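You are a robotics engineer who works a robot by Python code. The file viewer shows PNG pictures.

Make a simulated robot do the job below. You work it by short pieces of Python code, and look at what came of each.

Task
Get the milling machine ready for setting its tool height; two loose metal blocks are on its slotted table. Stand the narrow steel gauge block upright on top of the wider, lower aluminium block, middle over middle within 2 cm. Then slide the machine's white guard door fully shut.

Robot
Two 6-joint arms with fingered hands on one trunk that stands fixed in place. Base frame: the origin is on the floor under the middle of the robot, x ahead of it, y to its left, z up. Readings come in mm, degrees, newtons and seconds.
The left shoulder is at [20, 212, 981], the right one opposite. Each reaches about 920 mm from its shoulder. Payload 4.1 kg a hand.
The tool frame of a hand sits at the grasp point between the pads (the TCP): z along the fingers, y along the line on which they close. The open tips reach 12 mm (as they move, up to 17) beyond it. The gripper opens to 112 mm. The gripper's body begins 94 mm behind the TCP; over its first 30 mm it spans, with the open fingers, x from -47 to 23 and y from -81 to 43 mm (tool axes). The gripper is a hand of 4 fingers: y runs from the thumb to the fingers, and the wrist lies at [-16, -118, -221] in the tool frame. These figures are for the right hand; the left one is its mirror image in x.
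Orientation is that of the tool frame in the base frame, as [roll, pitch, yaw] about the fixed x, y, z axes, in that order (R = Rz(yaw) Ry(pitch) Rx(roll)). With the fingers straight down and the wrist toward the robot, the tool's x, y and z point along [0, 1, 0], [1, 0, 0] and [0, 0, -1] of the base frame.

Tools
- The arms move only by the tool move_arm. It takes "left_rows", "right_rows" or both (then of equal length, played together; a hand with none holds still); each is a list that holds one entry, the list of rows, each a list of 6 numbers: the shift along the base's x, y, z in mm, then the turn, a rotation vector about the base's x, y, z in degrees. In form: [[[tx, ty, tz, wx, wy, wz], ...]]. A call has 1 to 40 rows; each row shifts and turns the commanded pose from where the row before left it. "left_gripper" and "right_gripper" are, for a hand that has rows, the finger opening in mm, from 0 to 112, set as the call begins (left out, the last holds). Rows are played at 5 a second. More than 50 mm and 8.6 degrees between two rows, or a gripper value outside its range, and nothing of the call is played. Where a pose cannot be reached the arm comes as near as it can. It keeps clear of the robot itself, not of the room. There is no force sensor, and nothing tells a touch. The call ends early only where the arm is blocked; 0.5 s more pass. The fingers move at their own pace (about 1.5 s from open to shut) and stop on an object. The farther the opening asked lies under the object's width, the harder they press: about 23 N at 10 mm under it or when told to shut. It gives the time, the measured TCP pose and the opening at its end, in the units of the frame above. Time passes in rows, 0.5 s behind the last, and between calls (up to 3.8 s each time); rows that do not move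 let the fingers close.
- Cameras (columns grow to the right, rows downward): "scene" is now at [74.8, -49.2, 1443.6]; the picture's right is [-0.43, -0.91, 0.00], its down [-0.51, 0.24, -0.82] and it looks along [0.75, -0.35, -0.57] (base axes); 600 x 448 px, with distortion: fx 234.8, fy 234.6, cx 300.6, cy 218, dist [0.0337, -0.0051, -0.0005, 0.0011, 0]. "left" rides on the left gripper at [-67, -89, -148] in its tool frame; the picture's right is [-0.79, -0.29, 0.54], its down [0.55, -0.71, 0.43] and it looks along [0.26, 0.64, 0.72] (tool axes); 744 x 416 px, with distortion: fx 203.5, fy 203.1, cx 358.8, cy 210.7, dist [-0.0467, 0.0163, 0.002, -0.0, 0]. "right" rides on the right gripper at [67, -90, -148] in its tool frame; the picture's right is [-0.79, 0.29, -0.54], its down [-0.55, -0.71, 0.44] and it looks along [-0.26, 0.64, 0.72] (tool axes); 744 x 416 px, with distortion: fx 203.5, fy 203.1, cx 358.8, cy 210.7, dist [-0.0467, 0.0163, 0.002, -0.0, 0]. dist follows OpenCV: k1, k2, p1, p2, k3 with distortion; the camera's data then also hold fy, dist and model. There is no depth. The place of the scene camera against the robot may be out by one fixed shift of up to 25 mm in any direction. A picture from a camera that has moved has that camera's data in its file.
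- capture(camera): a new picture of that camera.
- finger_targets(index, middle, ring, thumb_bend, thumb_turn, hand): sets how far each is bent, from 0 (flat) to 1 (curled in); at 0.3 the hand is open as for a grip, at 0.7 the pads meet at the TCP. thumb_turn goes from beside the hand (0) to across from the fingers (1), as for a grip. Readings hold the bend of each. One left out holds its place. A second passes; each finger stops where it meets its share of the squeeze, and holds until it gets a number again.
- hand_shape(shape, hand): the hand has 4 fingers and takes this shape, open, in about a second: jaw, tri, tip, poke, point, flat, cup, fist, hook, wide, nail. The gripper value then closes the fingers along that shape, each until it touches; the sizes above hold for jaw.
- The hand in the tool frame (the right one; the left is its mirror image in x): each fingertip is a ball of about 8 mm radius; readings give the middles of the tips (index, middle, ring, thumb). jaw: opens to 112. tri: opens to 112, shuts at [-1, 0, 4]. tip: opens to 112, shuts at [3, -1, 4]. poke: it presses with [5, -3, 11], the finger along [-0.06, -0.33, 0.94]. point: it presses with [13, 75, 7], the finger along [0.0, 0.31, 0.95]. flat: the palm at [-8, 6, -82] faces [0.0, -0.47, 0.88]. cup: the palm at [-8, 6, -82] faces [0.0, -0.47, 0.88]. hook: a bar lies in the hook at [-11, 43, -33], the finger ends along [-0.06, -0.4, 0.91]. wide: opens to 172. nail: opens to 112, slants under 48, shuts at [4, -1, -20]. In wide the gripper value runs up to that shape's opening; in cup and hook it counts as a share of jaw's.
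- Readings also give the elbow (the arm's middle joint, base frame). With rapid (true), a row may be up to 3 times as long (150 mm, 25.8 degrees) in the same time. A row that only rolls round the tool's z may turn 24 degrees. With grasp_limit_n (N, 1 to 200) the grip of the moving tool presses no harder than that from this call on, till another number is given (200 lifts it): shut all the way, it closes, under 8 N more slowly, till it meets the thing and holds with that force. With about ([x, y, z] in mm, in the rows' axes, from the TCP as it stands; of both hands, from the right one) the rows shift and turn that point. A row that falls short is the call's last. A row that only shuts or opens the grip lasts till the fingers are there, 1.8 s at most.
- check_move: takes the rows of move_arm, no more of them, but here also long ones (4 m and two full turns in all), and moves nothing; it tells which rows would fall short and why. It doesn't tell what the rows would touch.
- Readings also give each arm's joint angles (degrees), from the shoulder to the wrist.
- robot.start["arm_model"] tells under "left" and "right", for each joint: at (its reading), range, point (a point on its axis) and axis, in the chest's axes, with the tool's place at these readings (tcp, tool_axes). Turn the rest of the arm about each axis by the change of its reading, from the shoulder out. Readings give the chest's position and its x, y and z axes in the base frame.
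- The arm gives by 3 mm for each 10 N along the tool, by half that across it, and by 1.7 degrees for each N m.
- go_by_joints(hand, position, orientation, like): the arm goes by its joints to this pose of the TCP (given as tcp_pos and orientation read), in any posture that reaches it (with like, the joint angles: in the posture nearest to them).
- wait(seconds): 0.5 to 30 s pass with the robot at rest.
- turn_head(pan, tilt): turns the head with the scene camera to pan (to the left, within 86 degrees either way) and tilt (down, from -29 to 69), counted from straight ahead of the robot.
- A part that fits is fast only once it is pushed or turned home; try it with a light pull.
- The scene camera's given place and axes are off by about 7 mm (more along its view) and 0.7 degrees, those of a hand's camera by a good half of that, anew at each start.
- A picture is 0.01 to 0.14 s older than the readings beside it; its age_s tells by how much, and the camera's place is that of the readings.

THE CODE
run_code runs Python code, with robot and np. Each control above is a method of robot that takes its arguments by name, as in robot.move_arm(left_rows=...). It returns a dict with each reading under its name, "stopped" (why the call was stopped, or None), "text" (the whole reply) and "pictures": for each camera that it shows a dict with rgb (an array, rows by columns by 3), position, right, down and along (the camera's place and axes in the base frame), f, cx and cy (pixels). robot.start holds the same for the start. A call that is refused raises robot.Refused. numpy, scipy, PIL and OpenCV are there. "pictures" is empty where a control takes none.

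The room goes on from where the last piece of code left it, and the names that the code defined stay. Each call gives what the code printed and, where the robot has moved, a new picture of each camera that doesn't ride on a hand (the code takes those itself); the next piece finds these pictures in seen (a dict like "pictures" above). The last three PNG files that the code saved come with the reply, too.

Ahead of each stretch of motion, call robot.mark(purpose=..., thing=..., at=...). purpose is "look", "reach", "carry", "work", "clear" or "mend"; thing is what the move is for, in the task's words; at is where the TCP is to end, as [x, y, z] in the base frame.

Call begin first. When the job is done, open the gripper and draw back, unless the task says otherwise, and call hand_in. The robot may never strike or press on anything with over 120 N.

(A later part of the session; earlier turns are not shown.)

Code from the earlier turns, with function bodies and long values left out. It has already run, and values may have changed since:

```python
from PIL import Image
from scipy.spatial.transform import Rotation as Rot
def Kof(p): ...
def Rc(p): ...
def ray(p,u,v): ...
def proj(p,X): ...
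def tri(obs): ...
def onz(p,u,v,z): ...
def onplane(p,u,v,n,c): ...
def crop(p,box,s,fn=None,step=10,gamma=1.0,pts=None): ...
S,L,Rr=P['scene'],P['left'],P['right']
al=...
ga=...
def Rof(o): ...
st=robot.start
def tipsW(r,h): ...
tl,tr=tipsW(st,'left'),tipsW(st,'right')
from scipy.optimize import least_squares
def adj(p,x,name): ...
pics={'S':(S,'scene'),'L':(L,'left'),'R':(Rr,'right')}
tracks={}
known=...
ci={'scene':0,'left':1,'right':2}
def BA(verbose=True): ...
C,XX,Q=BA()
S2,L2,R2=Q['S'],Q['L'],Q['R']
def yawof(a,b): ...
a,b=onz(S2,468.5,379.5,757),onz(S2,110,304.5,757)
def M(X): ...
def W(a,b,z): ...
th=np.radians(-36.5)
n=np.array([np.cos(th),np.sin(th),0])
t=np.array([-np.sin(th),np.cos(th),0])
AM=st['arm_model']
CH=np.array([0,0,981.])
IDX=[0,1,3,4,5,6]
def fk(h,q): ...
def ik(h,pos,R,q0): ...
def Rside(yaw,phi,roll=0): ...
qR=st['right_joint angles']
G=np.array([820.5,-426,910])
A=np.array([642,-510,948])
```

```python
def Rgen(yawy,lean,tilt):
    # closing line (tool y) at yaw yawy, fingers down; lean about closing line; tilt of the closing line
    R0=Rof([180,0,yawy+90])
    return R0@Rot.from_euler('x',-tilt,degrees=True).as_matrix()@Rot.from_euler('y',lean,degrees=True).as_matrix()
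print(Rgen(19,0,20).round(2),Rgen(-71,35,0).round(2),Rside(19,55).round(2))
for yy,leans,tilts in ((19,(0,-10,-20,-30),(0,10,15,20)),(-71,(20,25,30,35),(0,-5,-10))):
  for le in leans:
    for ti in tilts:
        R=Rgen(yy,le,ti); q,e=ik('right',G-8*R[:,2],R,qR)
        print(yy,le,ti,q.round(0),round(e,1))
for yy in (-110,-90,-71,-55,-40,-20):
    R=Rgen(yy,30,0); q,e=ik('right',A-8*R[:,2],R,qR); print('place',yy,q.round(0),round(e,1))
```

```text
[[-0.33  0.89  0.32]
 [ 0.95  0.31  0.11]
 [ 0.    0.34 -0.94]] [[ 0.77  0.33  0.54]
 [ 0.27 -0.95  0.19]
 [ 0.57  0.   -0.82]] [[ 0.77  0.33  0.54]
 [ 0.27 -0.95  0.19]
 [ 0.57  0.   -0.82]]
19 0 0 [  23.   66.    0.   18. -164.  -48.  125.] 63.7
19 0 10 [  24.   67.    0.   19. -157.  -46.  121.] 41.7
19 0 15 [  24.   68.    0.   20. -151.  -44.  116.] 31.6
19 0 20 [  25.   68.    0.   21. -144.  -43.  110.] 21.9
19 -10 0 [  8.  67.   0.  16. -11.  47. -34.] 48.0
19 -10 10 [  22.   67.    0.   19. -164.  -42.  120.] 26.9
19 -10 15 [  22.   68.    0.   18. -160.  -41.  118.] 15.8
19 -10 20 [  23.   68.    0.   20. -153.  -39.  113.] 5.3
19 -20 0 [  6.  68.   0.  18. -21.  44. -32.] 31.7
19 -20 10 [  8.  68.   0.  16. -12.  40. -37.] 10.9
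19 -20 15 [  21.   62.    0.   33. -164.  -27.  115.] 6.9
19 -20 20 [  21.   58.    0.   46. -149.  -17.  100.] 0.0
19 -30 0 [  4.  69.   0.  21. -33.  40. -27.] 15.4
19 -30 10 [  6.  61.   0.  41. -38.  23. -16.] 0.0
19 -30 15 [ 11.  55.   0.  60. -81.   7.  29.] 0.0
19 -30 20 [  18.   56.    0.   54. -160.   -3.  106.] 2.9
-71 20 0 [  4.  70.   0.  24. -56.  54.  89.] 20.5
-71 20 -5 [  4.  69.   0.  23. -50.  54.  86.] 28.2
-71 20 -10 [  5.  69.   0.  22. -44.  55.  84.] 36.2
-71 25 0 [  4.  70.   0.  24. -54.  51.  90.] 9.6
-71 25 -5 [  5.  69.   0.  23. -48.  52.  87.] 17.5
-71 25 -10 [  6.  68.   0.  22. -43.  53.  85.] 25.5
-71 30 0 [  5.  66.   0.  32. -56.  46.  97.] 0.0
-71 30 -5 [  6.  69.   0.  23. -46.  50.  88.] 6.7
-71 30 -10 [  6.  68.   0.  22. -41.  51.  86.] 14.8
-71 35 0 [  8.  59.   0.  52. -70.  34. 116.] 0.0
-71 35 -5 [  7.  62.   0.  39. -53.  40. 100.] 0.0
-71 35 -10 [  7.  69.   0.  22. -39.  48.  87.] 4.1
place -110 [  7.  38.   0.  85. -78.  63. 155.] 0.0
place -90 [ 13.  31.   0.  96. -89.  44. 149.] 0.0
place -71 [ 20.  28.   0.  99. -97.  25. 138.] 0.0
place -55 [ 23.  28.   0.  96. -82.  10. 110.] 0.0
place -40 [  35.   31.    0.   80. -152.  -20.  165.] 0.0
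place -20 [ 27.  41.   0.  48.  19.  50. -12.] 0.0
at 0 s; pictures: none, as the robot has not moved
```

```python
from scipy.spatial.transform import Slerp
from scipy.interpolate import CubicSpline, PchipInterpolator
cur=dict(st)
def upd(r):
    global cur
    cur={**cur,**{k:v for k,v in r.items() if k not in('pictures',)}}; return r
def pose(h): return np.array(cur[h+'_tcp_pos'],float),Rof(cur[h+'_orientation'])
def path(wps,v=40,w=6.5,N=None,ease=True):
    # wps: list of (pos,R); smooth curve through them -> list of poses
    Pp=np.array([p for p,_ in wps]); Rs=Rot.from_matrix(np.array([R for _,R in wps]))
    d=[max(np.linalg.norm(Pp[i+1]-Pp[i])/v,np.degrees((Rs[i+1]*Rs[i].inv()).magnitude())/w,1e-3) for i in range(len(wps)-1)]
    s=np.r_[0,np.cumsum(d)]
    if N is None: N=int(np.ceil(s[-1]))+(2 if ease else 0)
    k=np.arange(N)
    sp=np.minimum(1,np.minimum((k+1)/3,(N-k)/3)) if ease else np.ones(N)
    u=np.r_[0,np.cumsum(sp)]/sp.sum()*s[-1]; u[-1]=s[-1]
    pp=PchipInterpolator(s,Pp)(u); rr=Slerp(s,Rs)(u)
    return [(pp[i],rr[i].as_matrix()) for i in range(N+1)]
def rows(ps):
    return [[float(x) for x in np.r_[ps[i+1][0]-ps[i][0],np.degrees(Rot.from_matrix(ps[i+1][1]@ps[i][1].T).as_rotvec())].round(3)] for i in range(len(ps)-1)]
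def sim(h,ps,q0,pr=True,every=1):
    q=q0; out=[]
    for i,(p,R) in enumerate(ps):
        q,e=ik(h,p,R,q); pts=fk(h,q)[2]; out.append((q,e,pts))
        if pr and i%every==0: print(i,M(p).round(0),q[IDX].round(0),round(e,1),'el',M(pts[3]).round(0),'wr',M(pts[5]).round(0))
    return out
Rg=Rgen(-71,34,0)
pre=G-95*Rg[:,2]
p0,R0=pose('right')
ps=path([(p0,R0),(pre,Rg)],v=42)
sim('right',ps,qR)
rw=rows(ps); print(np.abs(np.array(rw)).max(0))
print(robot.check_move(right_rows=[rw])['text'])
```

```text
0 [ 453.  -98. 1250.] [-36. -18.  98. -48.  90.  53.] 0.0 el [ 192. -332. 1308.] wr [ 340. -134. 1471.]
1 [ 464.  -92. 1243.] [-34. -17.  99. -48.  86.  54.] 0.0 el [ 190. -328. 1311.] wr [ 349. -130. 1463.]
2 [ 486.  -82. 1230.] [-28. -16. 101. -48.  80.  55.] 0.0 el [ 189. -317. 1317.] wr [ 368. -122. 1448.]
3 [ 519.  -67. 1210.] [-21. -13. 102. -48.  71.  58.] 0.0 el [ 193. -299. 1324.] wr [ 397. -110. 1425.]
4 [ 552.  -52. 1190.] [-16.  -9. 103. -49.  63.  63.] 0.0 el [ 204. -280. 1329.] wr [ 425.  -97. 1402.]
5 [ 586.  -36. 1169.] [-11.  -5. 104. -51.  57.  68.] 0.0 el [ 220. -260. 1332.] wr [ 453.  -84. 1378.]
6 [ 618.  -21. 1149.] [ -7.  -1. 104. -53.  51.  74.] 0.0 el [ 240. -240. 1332.] wr [ 482.  -70. 1354.]
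7 [ 652.   -6. 1129.] [ -4.   4. 103. -56.  46.  80.] 0.0 el [ 263. -221. 1329.] wr [ 510.  -56. 1331.]
8 [ 685.   10. 1109.] [ -2.   9. 101. -60.  42.  87.] 0.0 el [ 289. -202. 1322.] wr [ 538.  -42. 1307.]
9 [ 718.   25. 1089.] [  1.  14.  98. -64.  39.  94.] 0.0 el [ 315. -183. 1312.] wr [ 566.  -26. 1283.]
10 [ 751.   40. 1069.] [  3.  19.  94. -67.  37. 101.] 0.0 el [ 342. -164. 1297.] wr [ 594.  -11. 1259.]
11 [ 784.   56. 1049.] [  4.  25.  89. -70.  35. 107.] 0.0 el [ 369. -144. 1278.] wr [ 622.    5. 1235.]
12 [ 817.   71. 1029.] [  5.  31.  83. -71.  35. 112.] 0.0 el [ 395. -124. 1254.] wr [ 651.   21. 1211.]
13 [ 850.   86. 1009.] [  6.  38.  75. -71.  35. 114.] 0.0 el [ 420. -102. 1225.] wr [ 679.   38. 1187.]
14 [872.  97. 995.] [  7.  43.  68. -70.  36. 115.] 0.0 el [ 435.  -85. 1202.] wr [ 698.   50. 1171.]
15 [883. 102. 989.] [  7.  46.  64. -68.  36. 114.] 0.0 el [ 442.  -76. 1188.] wr [ 708.   56. 1163.]
[35.69   7.323 20.072  1.756  2.013  3.298]
every row is in reach
right fingertips at the last pose, as now bent (base frame): [[802.0, -499.0, 991.0], [785.0, -506.0, 978.0], [765.0, -513.0, 969.0], [751.0, -382.0, 986.0]]
at 0 s; pictures: scene
```

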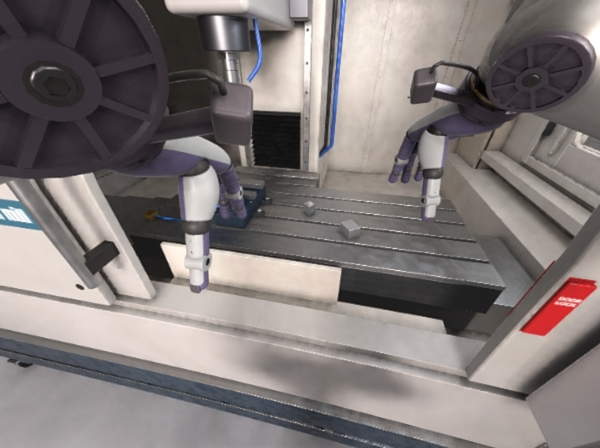

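```python
robot.mark(purpose="reach",thing="steel gauge block",at=[float(x) for x in (G-8*Rg[:,2]).round(0)])
r=upd(robot.hand_shape(shape='tri',hand='right')); print(r['right_fingertips'],r['right_finger_gap'])
r=upd(robot.move_arm(right_rows=[rw],right_gripper=80)); print(r['text'])
R1=robot.capture(camera='right')['pictures']['right']; S1=robot.capture(camera='scene')['pictures']['scene']
crop(R1,(0,0,744,416),2,'a.png',step=50)
```

```text
[[12.5, 63.1, 4.2], [-10.9, 63.8, 3.3], [-28.2, -18.0, -37.5], [-0.4, -64.2, 1.9]] 111.9
time_s: 4.4
left_tcp_pos: [317.9, -41.8, 1249.0]
left_orientation: [180.0, 0.0, 63.2]
left_finger_gap: 111.3
left_shape: jaw
left_bend: [0.3, 0.3, 0.3, 0.3, 0.97]
left_fingertips: [[-12.1, 63.5, 4.4], [11.4, 64.3, 4.1], [34.0, 64.0, 0.2], [-0.2, -64.3, 2.3]]
left_joint angles: [-67.4, 11.0, 0.0, 85.4, -31.7, 73.6, 41.1]
left_elbow: [61.1, 241.8, 1351.8]
right_tcp_pos: [770.0, -444.7, 987.1]
right_orientation: [-179.9, -34.2, 18.9]
right_finger_gap: 80.6
right_shape: tri
right_bend: [0.41, 0.41, 0.94, 0.42, 0.99]
right_fingertips: [[8.8, 48.0, 4.8], [-11.1, 48.1, 4.0], [-26.7, -21.0, -45.5], [0.1, -49.3, 2.9]]
right_joint angles: [6.8, 46.0, 0.0, 63.9, -68.5, 35.9, 114.5]
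right_elbow: [314.7, -323.0, 1187.2]
right joints allow a turn about the tool's z of: [20.0, -30.0]
chest position: [0.1, 1.3, 980.8]
chest axes: [[1.0, 0.0, 0.0], [0.0, 1.0, 0.0001], [0.0, -0.0001, 1.0]]
head pan, tilt: [-25.2, 34.4]
at 4 s; pictures: scene, a.png
```

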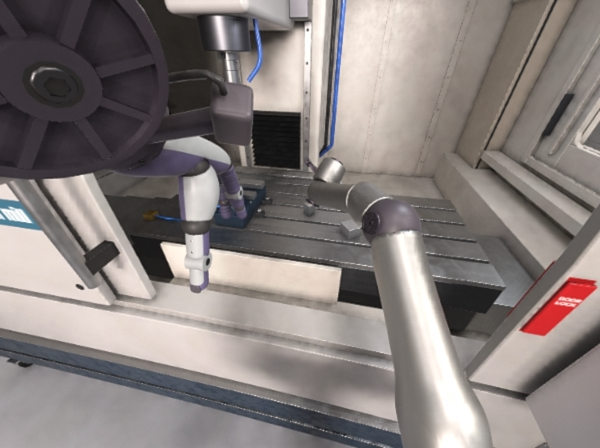

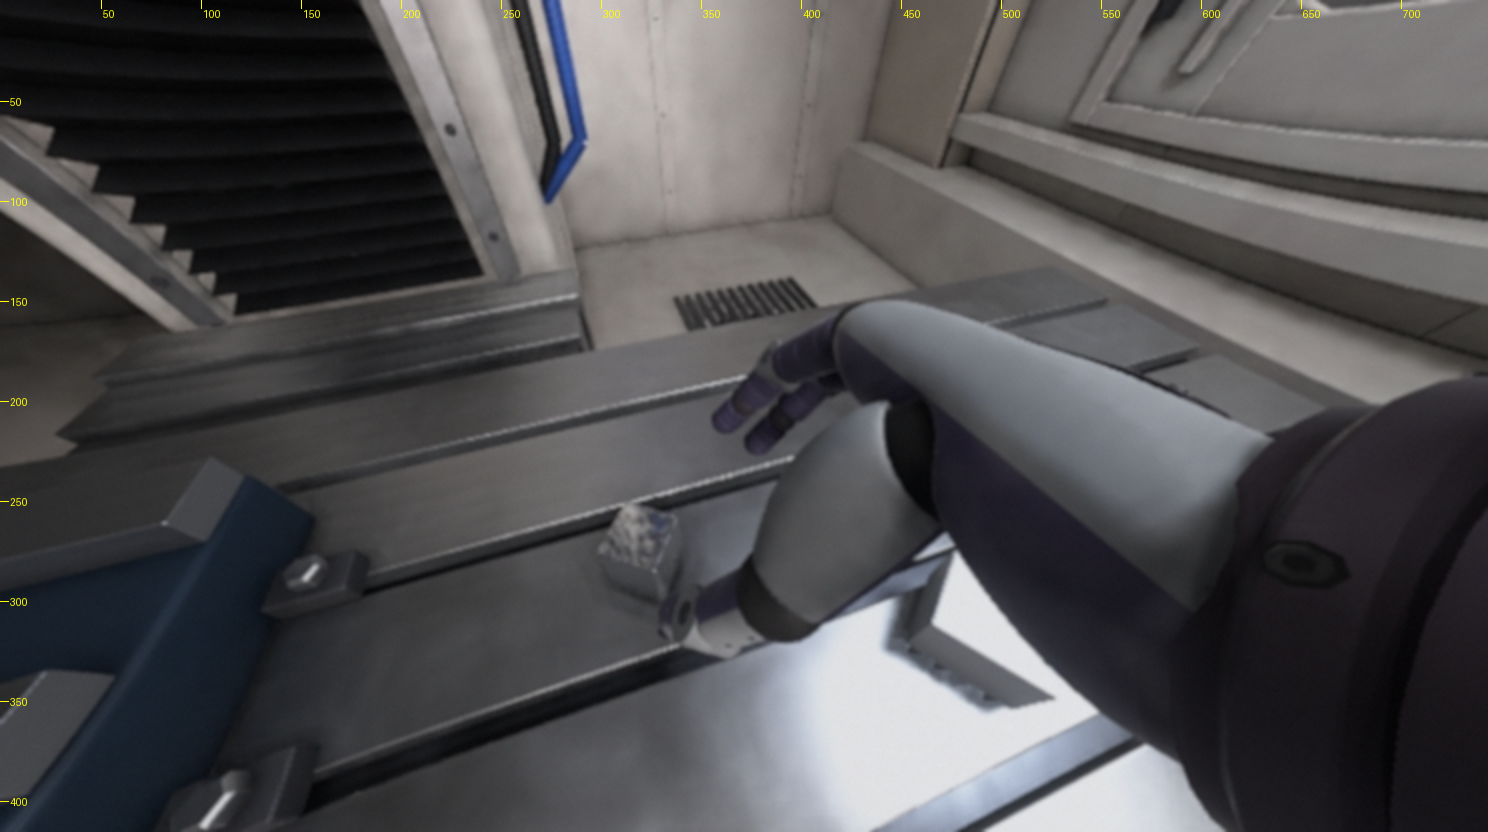

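```python
R1a=adj(R1,C[2],'right')
pg=proj(R1a,[XX[f'ga{i}'] for i in range(4)]); pa=proj(R1a,[XX[f'al{i}'] for i in range(4)]); print(pg,pa)
crop(R1,(285,240,355,315),13,'a.png',gamma=0.7,pts=pg)
crop(R1,(430,260,560,370),8,'b.png',gamma=1,pts=pa)
```

```text
[[295.44320535 276.12881851]
 [307.88277754 248.49091932]
 [334.00816814 257.77541472]
 [324.5316503  287.48358667]] [[453.28236622 305.41612709]
 [463.91869679 270.46947908]
 [512.35618202 295.40798582]
 [519.80216571 347.41684696]]
at 4 s; pictures: a.png, b.png
```

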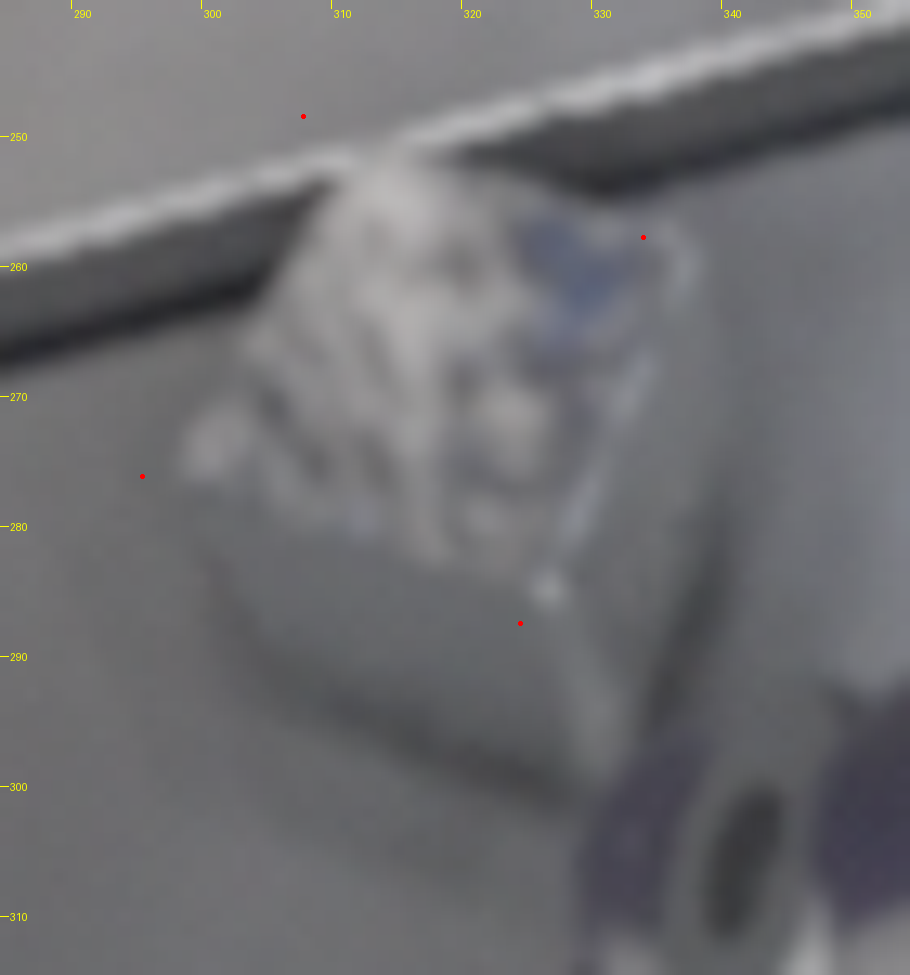

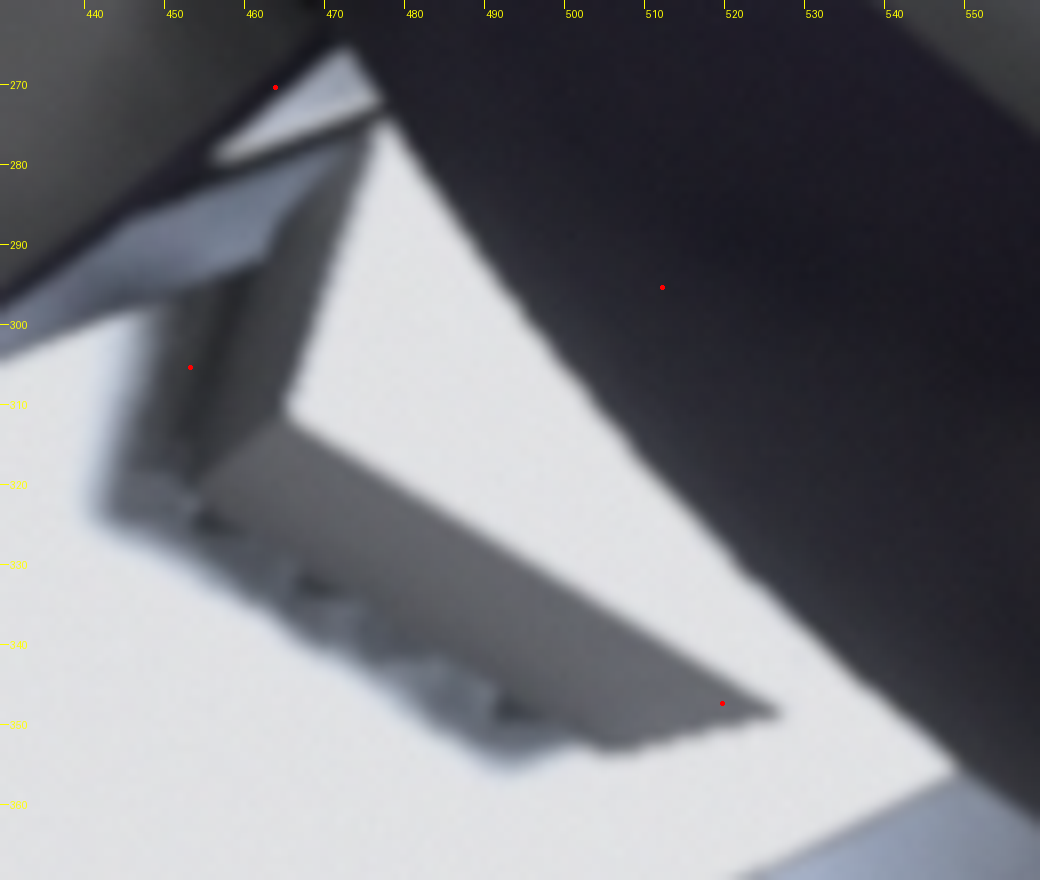

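```python
pics['R1']=(R1,'right')
for k,uv in dict(ga0=(298,276),ga1=(312.5,250.5),ga2=(338.5,257.5),ga3=(326.7,285),al0=(465,311.5),al1=(476.5,274),al3=(528,348.7)).items(): tracks[k]['R1']=uv
tracks['bolt1']['R1']=(110,402); tracks['bolt2']['R1']=(153,285)
tracks.pop('doorb',None)
btr={k:tracks[k] for k in tracks if k[:2] in('ga','al') and k!='alb'}
btr['al7']={'S':(348.5,238.5),'L':(440.7,132),'R1':(505,354)}; btr['al4']={'R1':(453,322)}
btr['ga7']={'S':(309,216),'R1':(331,302)}; btr['ga4']={'R1':(305,292)}
def box(b,z0):
    cx,cy,yw,a,bb,h=b; c,s=np.cos(np.radians(yw)),np.sin(np.radians(yw))
    o=[]
    for z in (z0+h,z0):
        for sx,sy in ((1,1),(1,-1),(-1,-1),(-1,1)):
            o.append([cx+c*sx*a/2-s*sy*bb/2,cy+s*sx*a/2+c*sy*bb/2,z])
    return np.array(o)
names=[k for k in tracks if k[:2] not in('ga','al')]
def f(x):
    c=x[:18].reshape(3,6); B={'ga':box(x[18:24],x[30]),'al':box(x[24:30],x[30])}; X=x[31:].reshape(-1,3)
    Q={k:adj(p,c[ci[nm]],nm) for k,(p,nm) in pics.items()}
    r=[c[0,:3]/0.45,c[0,3:]/13,c[1,:3]/0.25,c[1,3:]/2.5,c[2,:3]/0.25,c[2,3:]/2.5]
    for nn,Xi in zip(names,X):
        for k,uv in tracks[nn].items(): r.append((proj(Q[k],Xi)[0]-uv)/(1.5 if k=='R1' else 0.6))
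    for nn,o in btr.items():
        for k,uv in o.items(): r.append((proj(Q[k],B[nn[:2]][int(nn[2])])[0]-uv)/(0.9 if k=='R1' else 0.6))
    for k,Xi,uv in known: r.append((proj(Q[k],Xi)[0]-uv)/0.8)
    return np.concatenate(r)
x0=np.r_[C.ravel(),820,-426,19,35,35,50,642,-510,0,58,52,38,872,np.array([XX[k] for k in names]).ravel()]
s=least_squares(f,x0,loss='soft_l1'); x=s.x
print(s.cost,x[:18].reshape(3,6).round(2)); print('gauge',x[18:24].round(1),'alu',x[24:30].round(1),'table',x[30].round(1))
print(np.sqrt(np.diag(np.linalg.inv(s.jac.T@s.jac)))[18:31].round(1))
print(dict(zip(names,x[31:].reshape(-1,3).round(0).tolist())))
C=x[:18].reshape(3,6); GB,AB,ZT=x[18:24],x[24:30],x[30]
Q={k:adj(p,C[ci[nm]],nm) for k,(p,nm) in pics.items()}
crop(R1,(285,240,560,370),5,'a.png',gamma=0.7,pts=proj(Q['R1'],np.r_[box(GB,ZT),box(AB,ZT)]))
crop(S,(290,190,370,250),10,'b.png',pts=proj(Q['S'],np.r_[box(GB,ZT),box(AB,ZT)]))
```

```text
22.045944314443354 [[ 0.13 -0.18  0.28 -1.1  12.19 -8.58]
 [-0.19 -0.17  0.11 -0.14 -4.87 -0.13]
 [ 0.07 -0.03 -0.36 -0.43  0.54 -0.94]]
gauge [ 815.1 -426.6   17.6   34.7   34.8   48.9] alu [ 632.4 -504.3    1.2   58.2   48.9   38.1] table 884.8
[1.4 1.5 1.1 1.  1.1 1.7 1.  1.6 0.7 0.8 1.1 1.5 2.3]
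{'tc': [237.0, -766.0, 883.0], 'wp': [473.0, -364.0, 905.0], 'post': [135.0, -529.0, 768.0], 'bolt1': [890.0, -235.0, 906.0], 'bolt2': [979.0, -297.0, 905.0], 'vise': [840.0, -150.0, 876.0], 'wpl': [825.0, 130.0, 907.0]}
at 4 s; pictures: a.png, b.png
```

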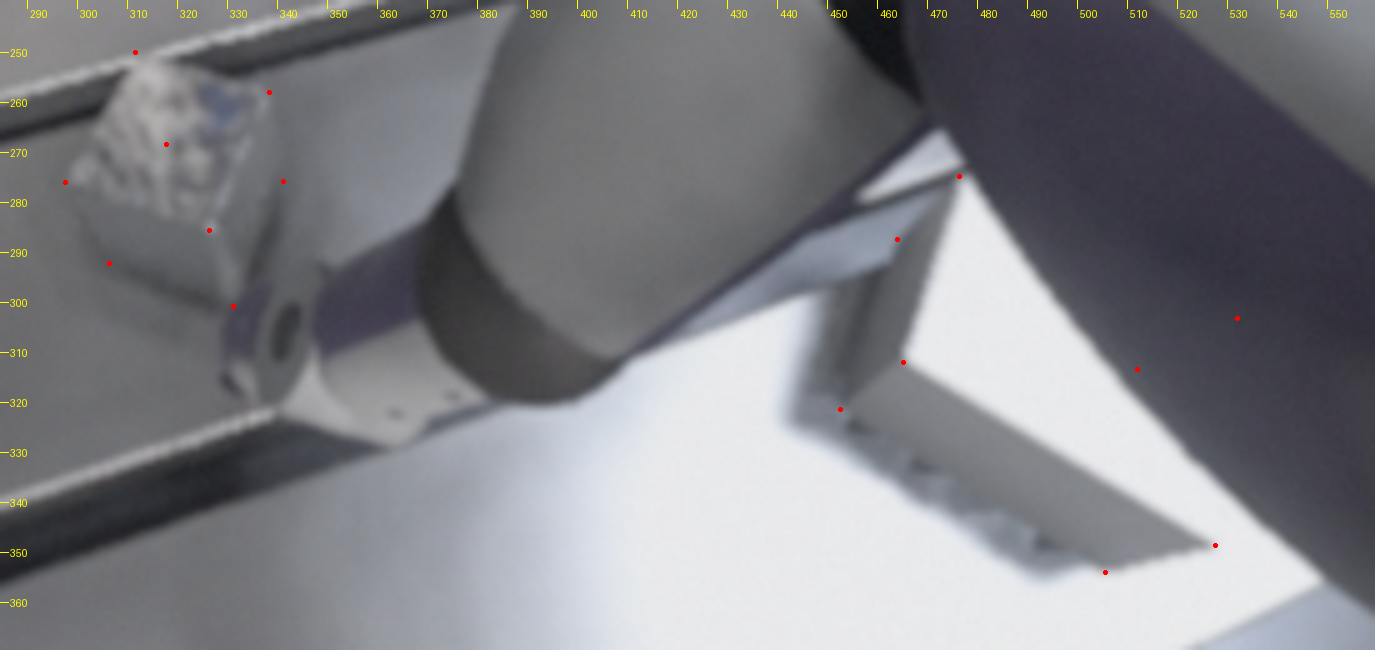

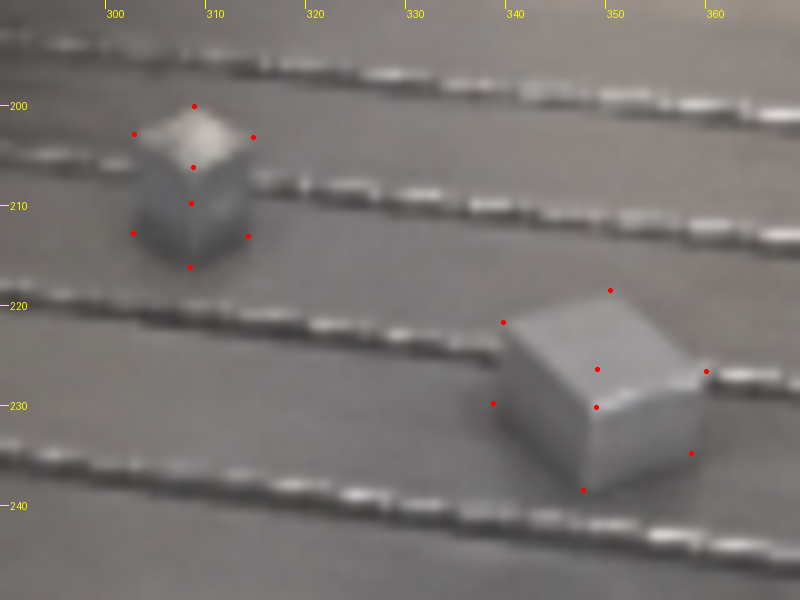

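```python
Rg=Rgen(GB[2]-90,34,0)
Gc=np.array([GB[0],GB[1],ZT+30])
tg=Gc-Rg@np.array([-0.5,0,4])
p0,R0=pose('right')
ps=path([(p0,R0),(tg,Rg)],v=20)
sim('right',ps,cur['right_joint angles'],every=3)
robot.mark(purpose="reach",thing="steel gauge block",at=[float(x) for x in tg.round(0)])
r=upd(robot.move_arm(right_rows=[rows(ps)],right_gripper=66))
print(tg,r['right_tcp_pos'],r['right_orientation'],r['right_fingertips'],r['stopped'])
R2=robot.capture(camera='right')['pictures']['right']; R2a=adj(R2,C[2],'right')
crop(R2,(270,190,450,340),6,'a.png',gamma=0.7,pts=proj(R2a,box(GB,ZT)))
```

```text
0 [884. 100. 987.] [  7.  46.  64. -69.  36. 115.] 0.0 el [ 443.  -77. 1188.] wr [ 708.   54. 1161.]
3 [893. 116. 960.] [  7.  50.  60. -70.  36. 117.] 0.0 el [ 454.  -62. 1164.] wr [ 718.   72. 1134.]
6 [906. 138. 923.] [  7.  58.  52. -70.  37. 116.] 0.0 el [ 466.  -37. 1124.] wr [ 730.   96. 1097.]
[ 813.39851721 -427.19146723  918.38661307] [814.0, -426.6, 918.9] [179.7, -33.6, 17.7] [[10.5, 40.6, 5.0], [-12.4, 40.6, 4.4], [-27.4, -22.3, -44.2], [0.2, -41.1, 3.4]] None
at 6 s; pictures: scene, a.png
```

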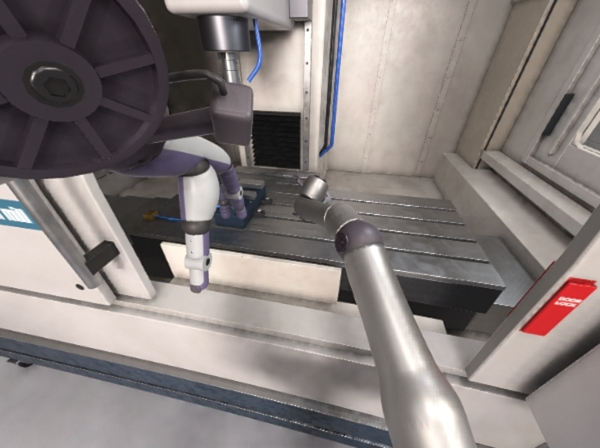

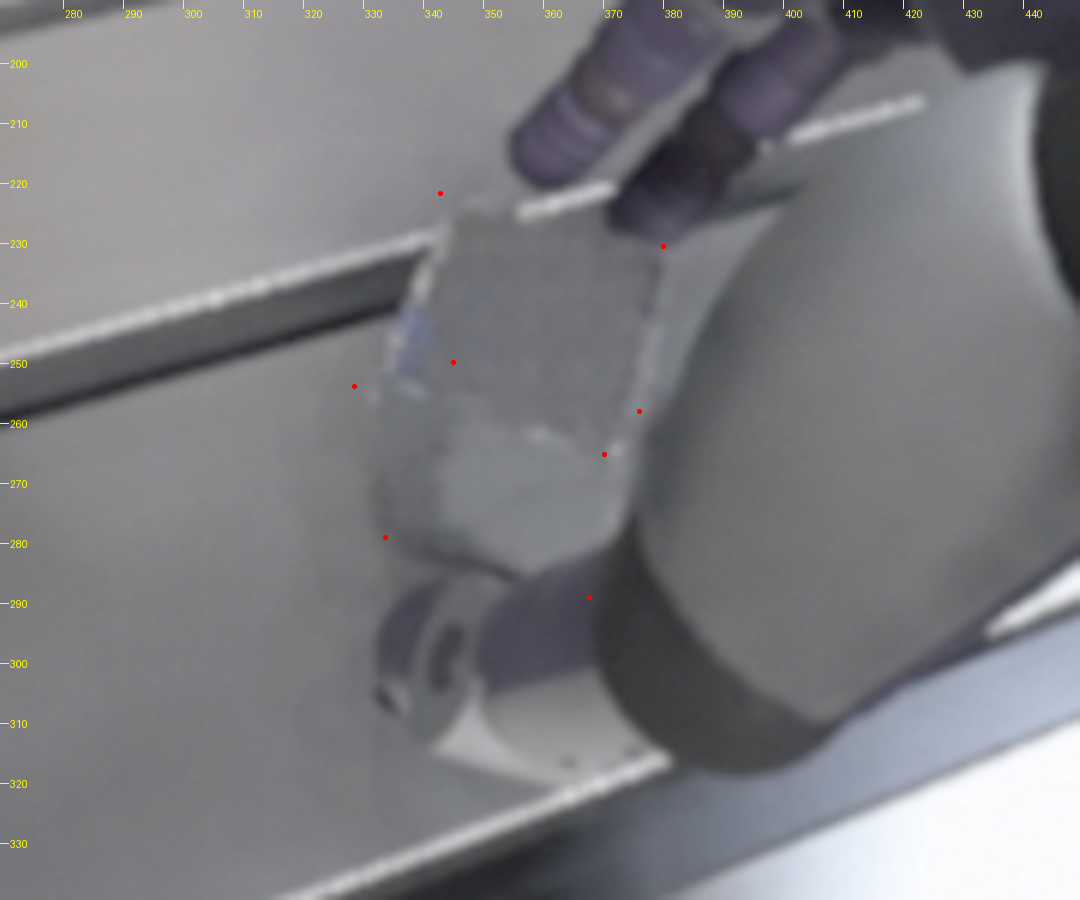

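```python
r=upd(robot.move_arm(right_rows=[[[0,0,0,0,0,0]]],right_gripper=15,grasp_limit_n=22))
print(r['right_tcp_pos'],r['right_orientation'],r['right_finger_gap'],r['right_fingertips'],r['right_bend'],r['stopped'])
R3=robot.capture(camera='right')['pictures']['right']; R3a=adj(R3,C[2],'right')
crop(R3,(270,190,450,340),6,'a.png',gamma=0.7,pts=proj(R3a,box(GB,ZT)))
```

```text
[814.1, -426.7, 918.8] [179.6, -33.6, 17.8] 28.2 [[8.7, 22.3, 3.9], [-11.3, 20.6, 3.6], [-27.9, -24.1, -53.0], [0.9, -24.1, 3.0]] [0.6, 0.6, 0.98, 0.59, 1.0] None
at 8 s; pictures: scene, a.png
```

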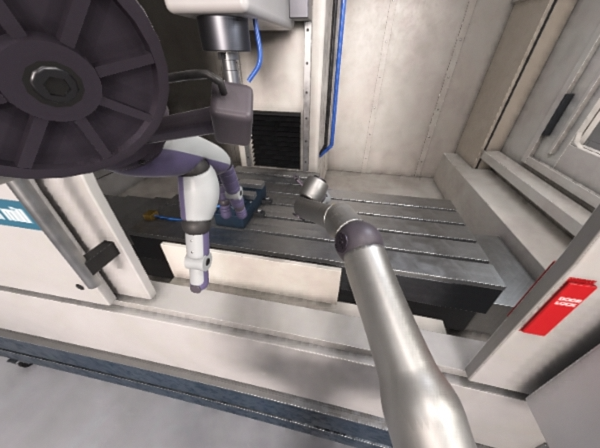

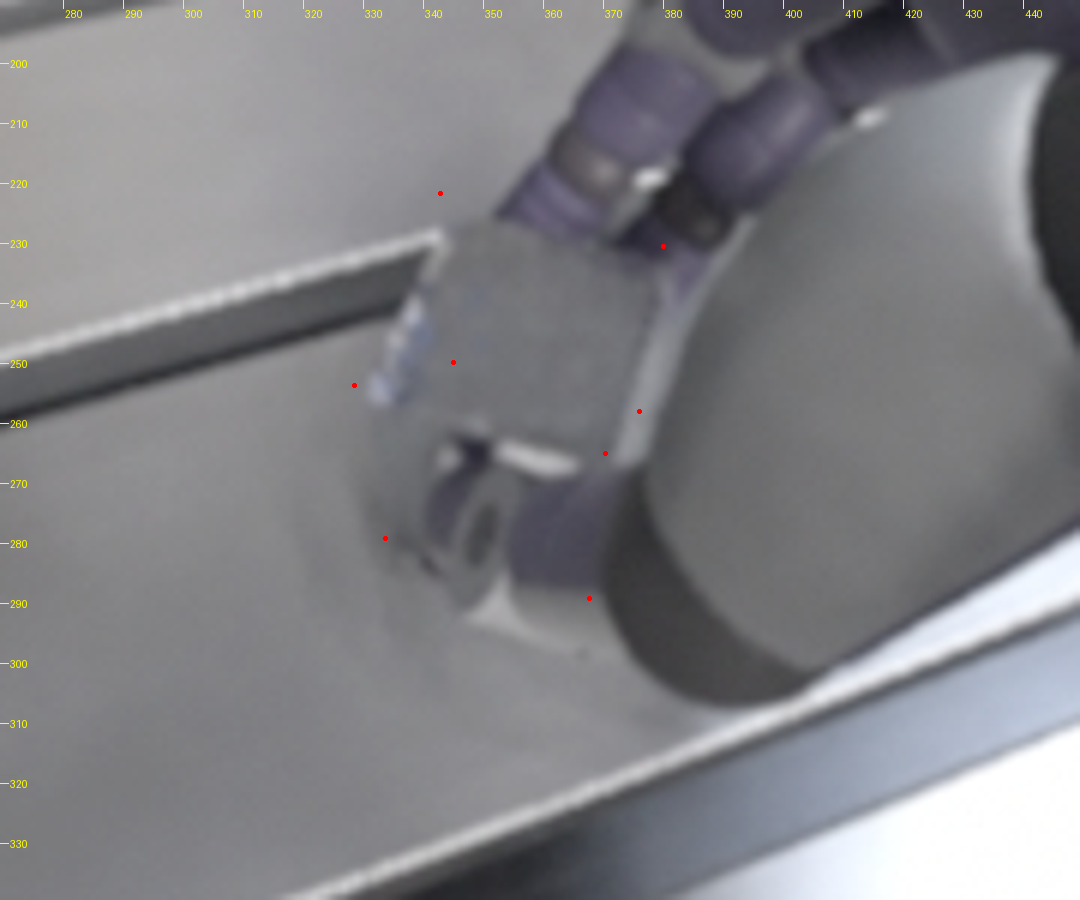

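```python
pG,RG=pose('right')
off=RG.T@(np.array([GB[0],GB[1],ZT])-pG)+np.array([0,-1,0])   # block's bottom middle in the tool frame
dy=-11
Rp=Rot.from_euler('z',dy,degrees=True).as_matrix()@RG
top=np.array([AB[0],AB[1],ZT+AB[5]])
pP=top-Rp@off; print(pP)
hov=pP+np.array([0,0,22])
ps=path([(pG,RG),(pG+[-3,-1,35],RG),(pG*0.55+pP*0.45+[0,0,58],Rot.from_euler('z',dy*0.45,degrees=True).as_matrix()@RG),(hov,Rp)],v=24)
sim('right',ps,cur['right_joint angles'],every=2)
robot.mark(purpose="carry",thing="steel gauge block",at=[float(x) for x in pP.round(0)])
r=upd(robot.move_arm(right_rows=[rows(ps)]))
print(hov,r['right_tcp_pos'],r['right_orientation'],r['right_finger_gap'],r['right_fingertips'],r['stopped'])
R4=robot.capture(camera='right')['pictures']['right']; R4a=adj(R4,C[2],'right')
L4=robot.capture(camera='left')['pictures']['left']; L4a=adj(L4,C[1],'left')
p,R=pose('right'); held=(box(GB,ZT)-pG)@RG@R.T+p
crop(R4,(270,190,450,340),6,'a.png',gamma=0.7,pts=proj(R4a,np.r_[held,box(AB,ZT)]))
crop(L4,(390,70,480,150),10,'b.png',gamma=0.8,pts=proj(L4a,np.r_[held,box(AB,ZT)]))
```

```text
[ 631.5359211  -505.12921343  956.94093346]
0 [908. 141. 919.] [  7.  59.  50. -69.  38. 115.] 0.0 el [ 467.  -31. 1116.] wr [ 732.  101. 1093.]
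2 [907. 140. 943.] [  5.  59.  47. -65.  40. 110.] 0.0 el [ 463.  -28. 1122.] wr [ 731.  100. 1117.]
4 [898. 124. 972.] [  5.  54.  52. -66.  42. 112.] 0.0 el [ 454.  -42. 1152.] wr [ 720.   89. 1147.]
6 [874.  83. 991.] [  7.  43.  69. -74.  39. 124.] 0.0 el [ 436.  -85. 1201.] wr [ 696.   55. 1166.]
8 [852.  45. 994.] [  9.  36.  82. -82.  38. 133.] 0.0 el [ 419. -119. 1230.] wr [ 672.   24. 1168.]
10 [831.   8. 991.] [ 12.  31.  92. -89.  37. 142.] 0.0 el [ 402. -147. 1249.] wr [ 650.   -6. 1165.]
12 [812. -24. 982.] [ 15.  27. 100. -96.  36. 150.] 0.0 el [ 390. -170. 1261.] wr [ 631.  -31. 1156.]
[ 631.5359211  -505.12921343  978.94093346] [631.3, -504.1, 979.8] [179.7, -33.6, 7.0] 26.1 [[8.7, 22.3, 3.9], [-11.1, 21.0, 5.1], [-27.3, -25.0, -63.1], [0.9, -24.1, 3.0]] None
at 11 s; pictures: scene, a.png, b.png
```

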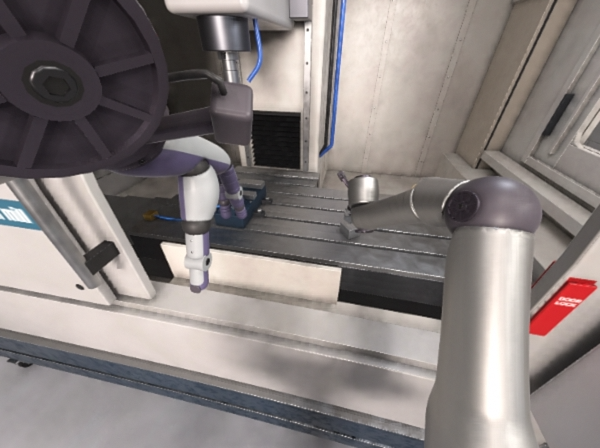

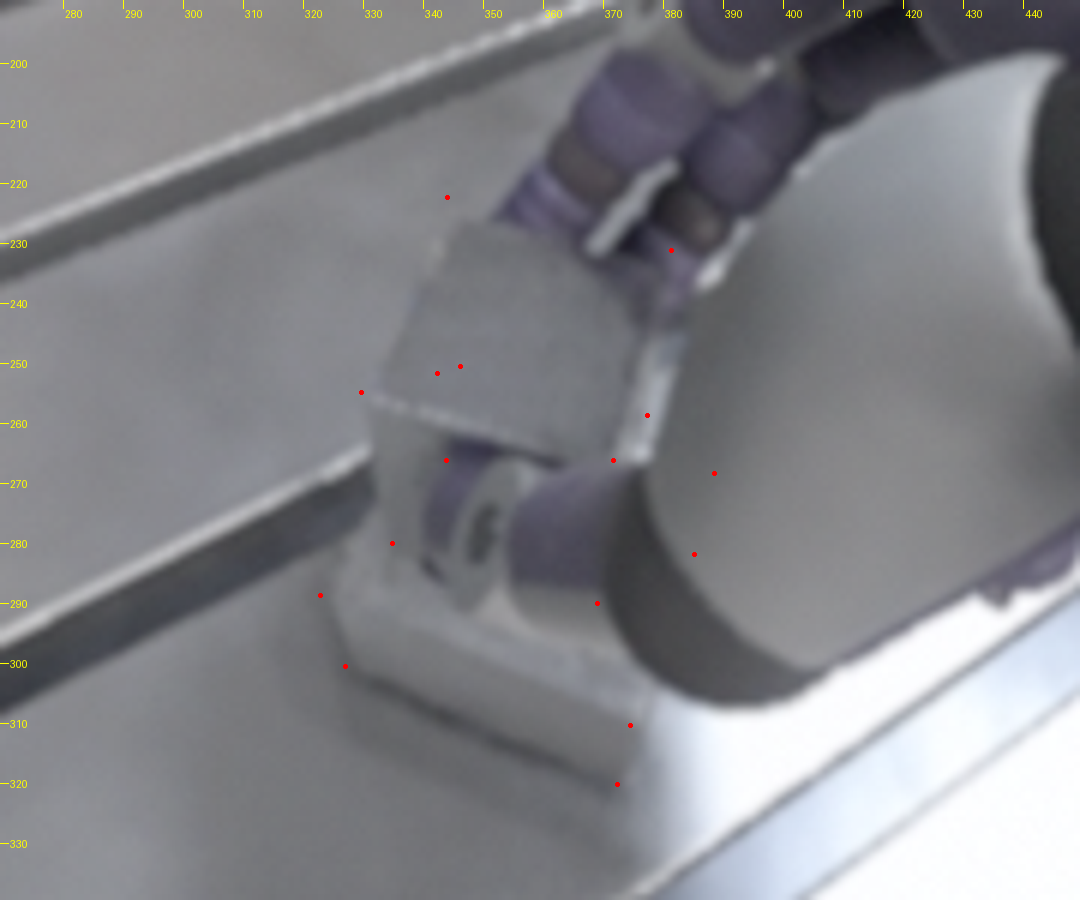

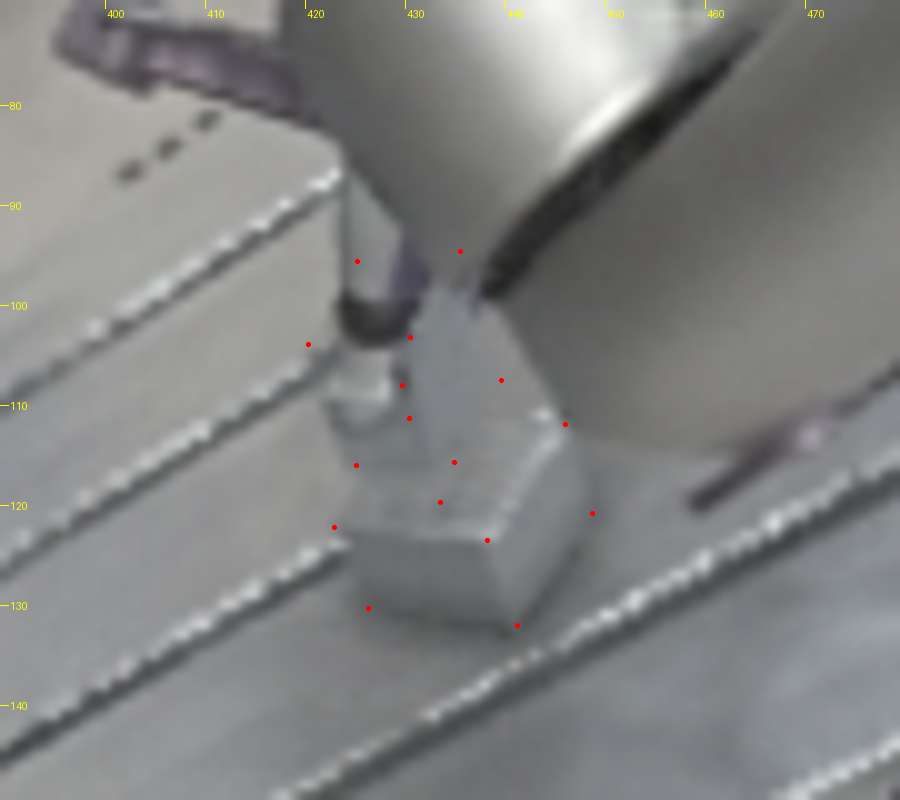

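```python
def cc(p,box_,s,lo,hi,pts=None):
    q=dict(p); q['rgb']=np.clip((p['rgb'].astype(float)-lo)*255/(hi-lo),0,255).astype(np.uint8); return crop(q,box_,s,pts=pts)
def side(ims,fn):
    o=Image.new('RGB',(sum(i.width for i in ims),max(i.height for i in ims))); x=0
    for i in ims: o.paste(i,(x,0)); x+=i.width
    o.save(fn)
def avg(cam,k=4):
    ps_=[robot.capture(camera=cam)['pictures'][cam] for _ in range(k)]
    q=dict(ps_[0]); q['rgb']=np.mean([p['rgb'] for p in ps_],0).round().astype(np.uint8); return q
R4=avg('right')
side([cc(R3,(315,210,395,330),9,50,130),cc(R4,(315,210,395,330),9,60,140)],'a.png')
S4=avg('scene')
cc(S4,(325,195,375,245),16,70,190,pts=proj(Q['S'],np.r_[held,box(AB,ZT)])).save('b.png')
```

```text
at 11 s; pictures: a.png, b.png
```

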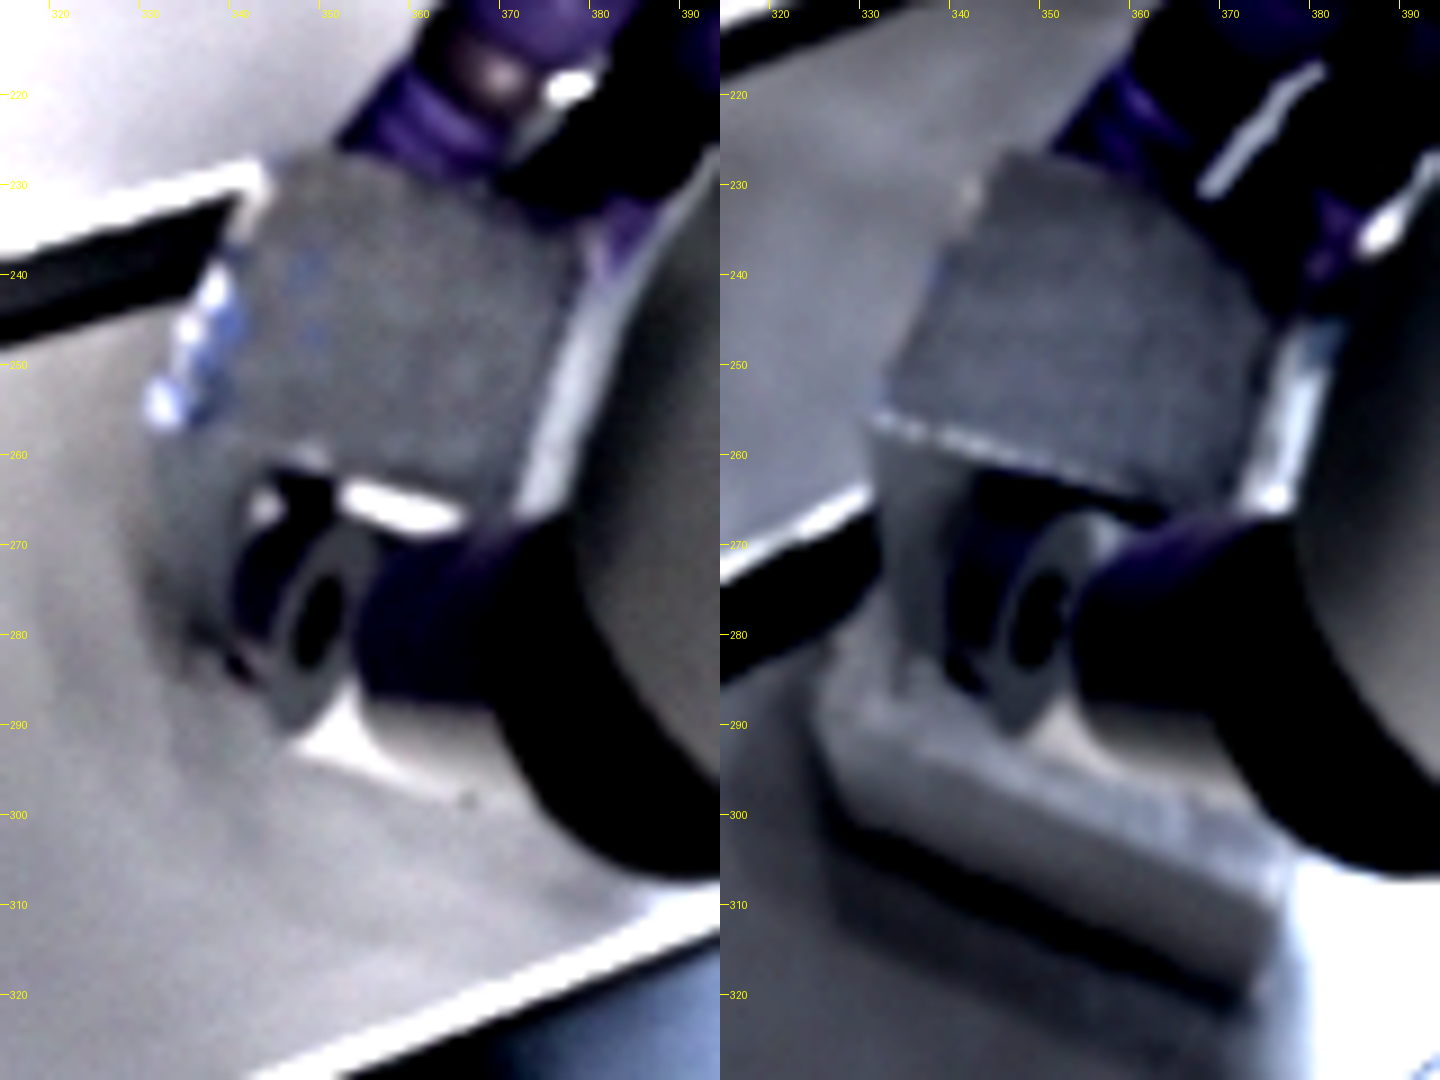

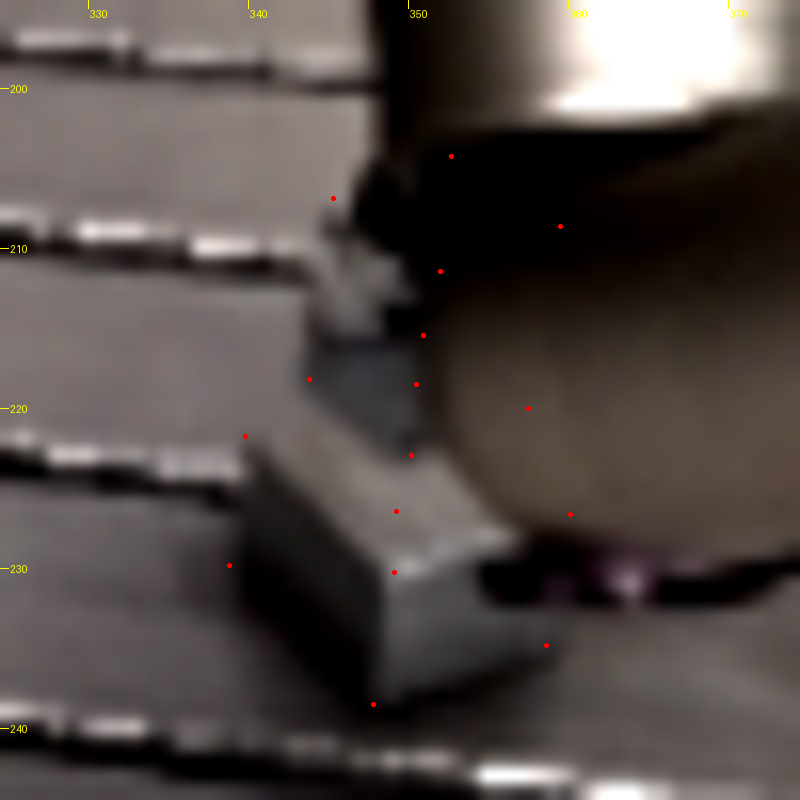

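```python
p,R=pose('right')
tgt=np.array([pP[0],pP[1],954.8]); d=tgt-p
rw=[[*map(float,d*k),0,0,0] for k in (0.25,0.33,0.22,0.12,0.08)]
r=upd(robot.move_arm(right_rows=[rw]))
print(tgt,r['right_tcp_pos'],r['right_orientation'],r['right_finger_gap'],r['right_fingertips'],r['stopped'])
R5=avg('right',2); R5a=adj(R5,C[2],'right')
p,R=pose('right'); held=(box(GB,ZT)-pG)@RG@R.T+p
side([cc(R4,(310,210,390,335),9,50,160),cc(R5,(310,210,390,335),9,50,160,pts=proj(R5a,np.r_[held,box(AB,ZT)]))],'a.png')
S5=avg('scene',2)
cc(S5,(325,195,375,245),16,70,190,pts=proj(Q['S'],np.r_[held,box(AB,ZT)])).save('b.png')
```

```text
[ 631.5359211  -505.12921343  954.8       ] [631.1, -505.1, 959.0] [179.4, -33.9, 7.1] 26.2 [[7.2, 21.5, 4.4], [-10.9, 20.8, 3.8], [-27.3, -25.0, -63.1], [1.0, -23.6, 2.7]] None
at 12 s; pictures: scene, a.png, b.png
```

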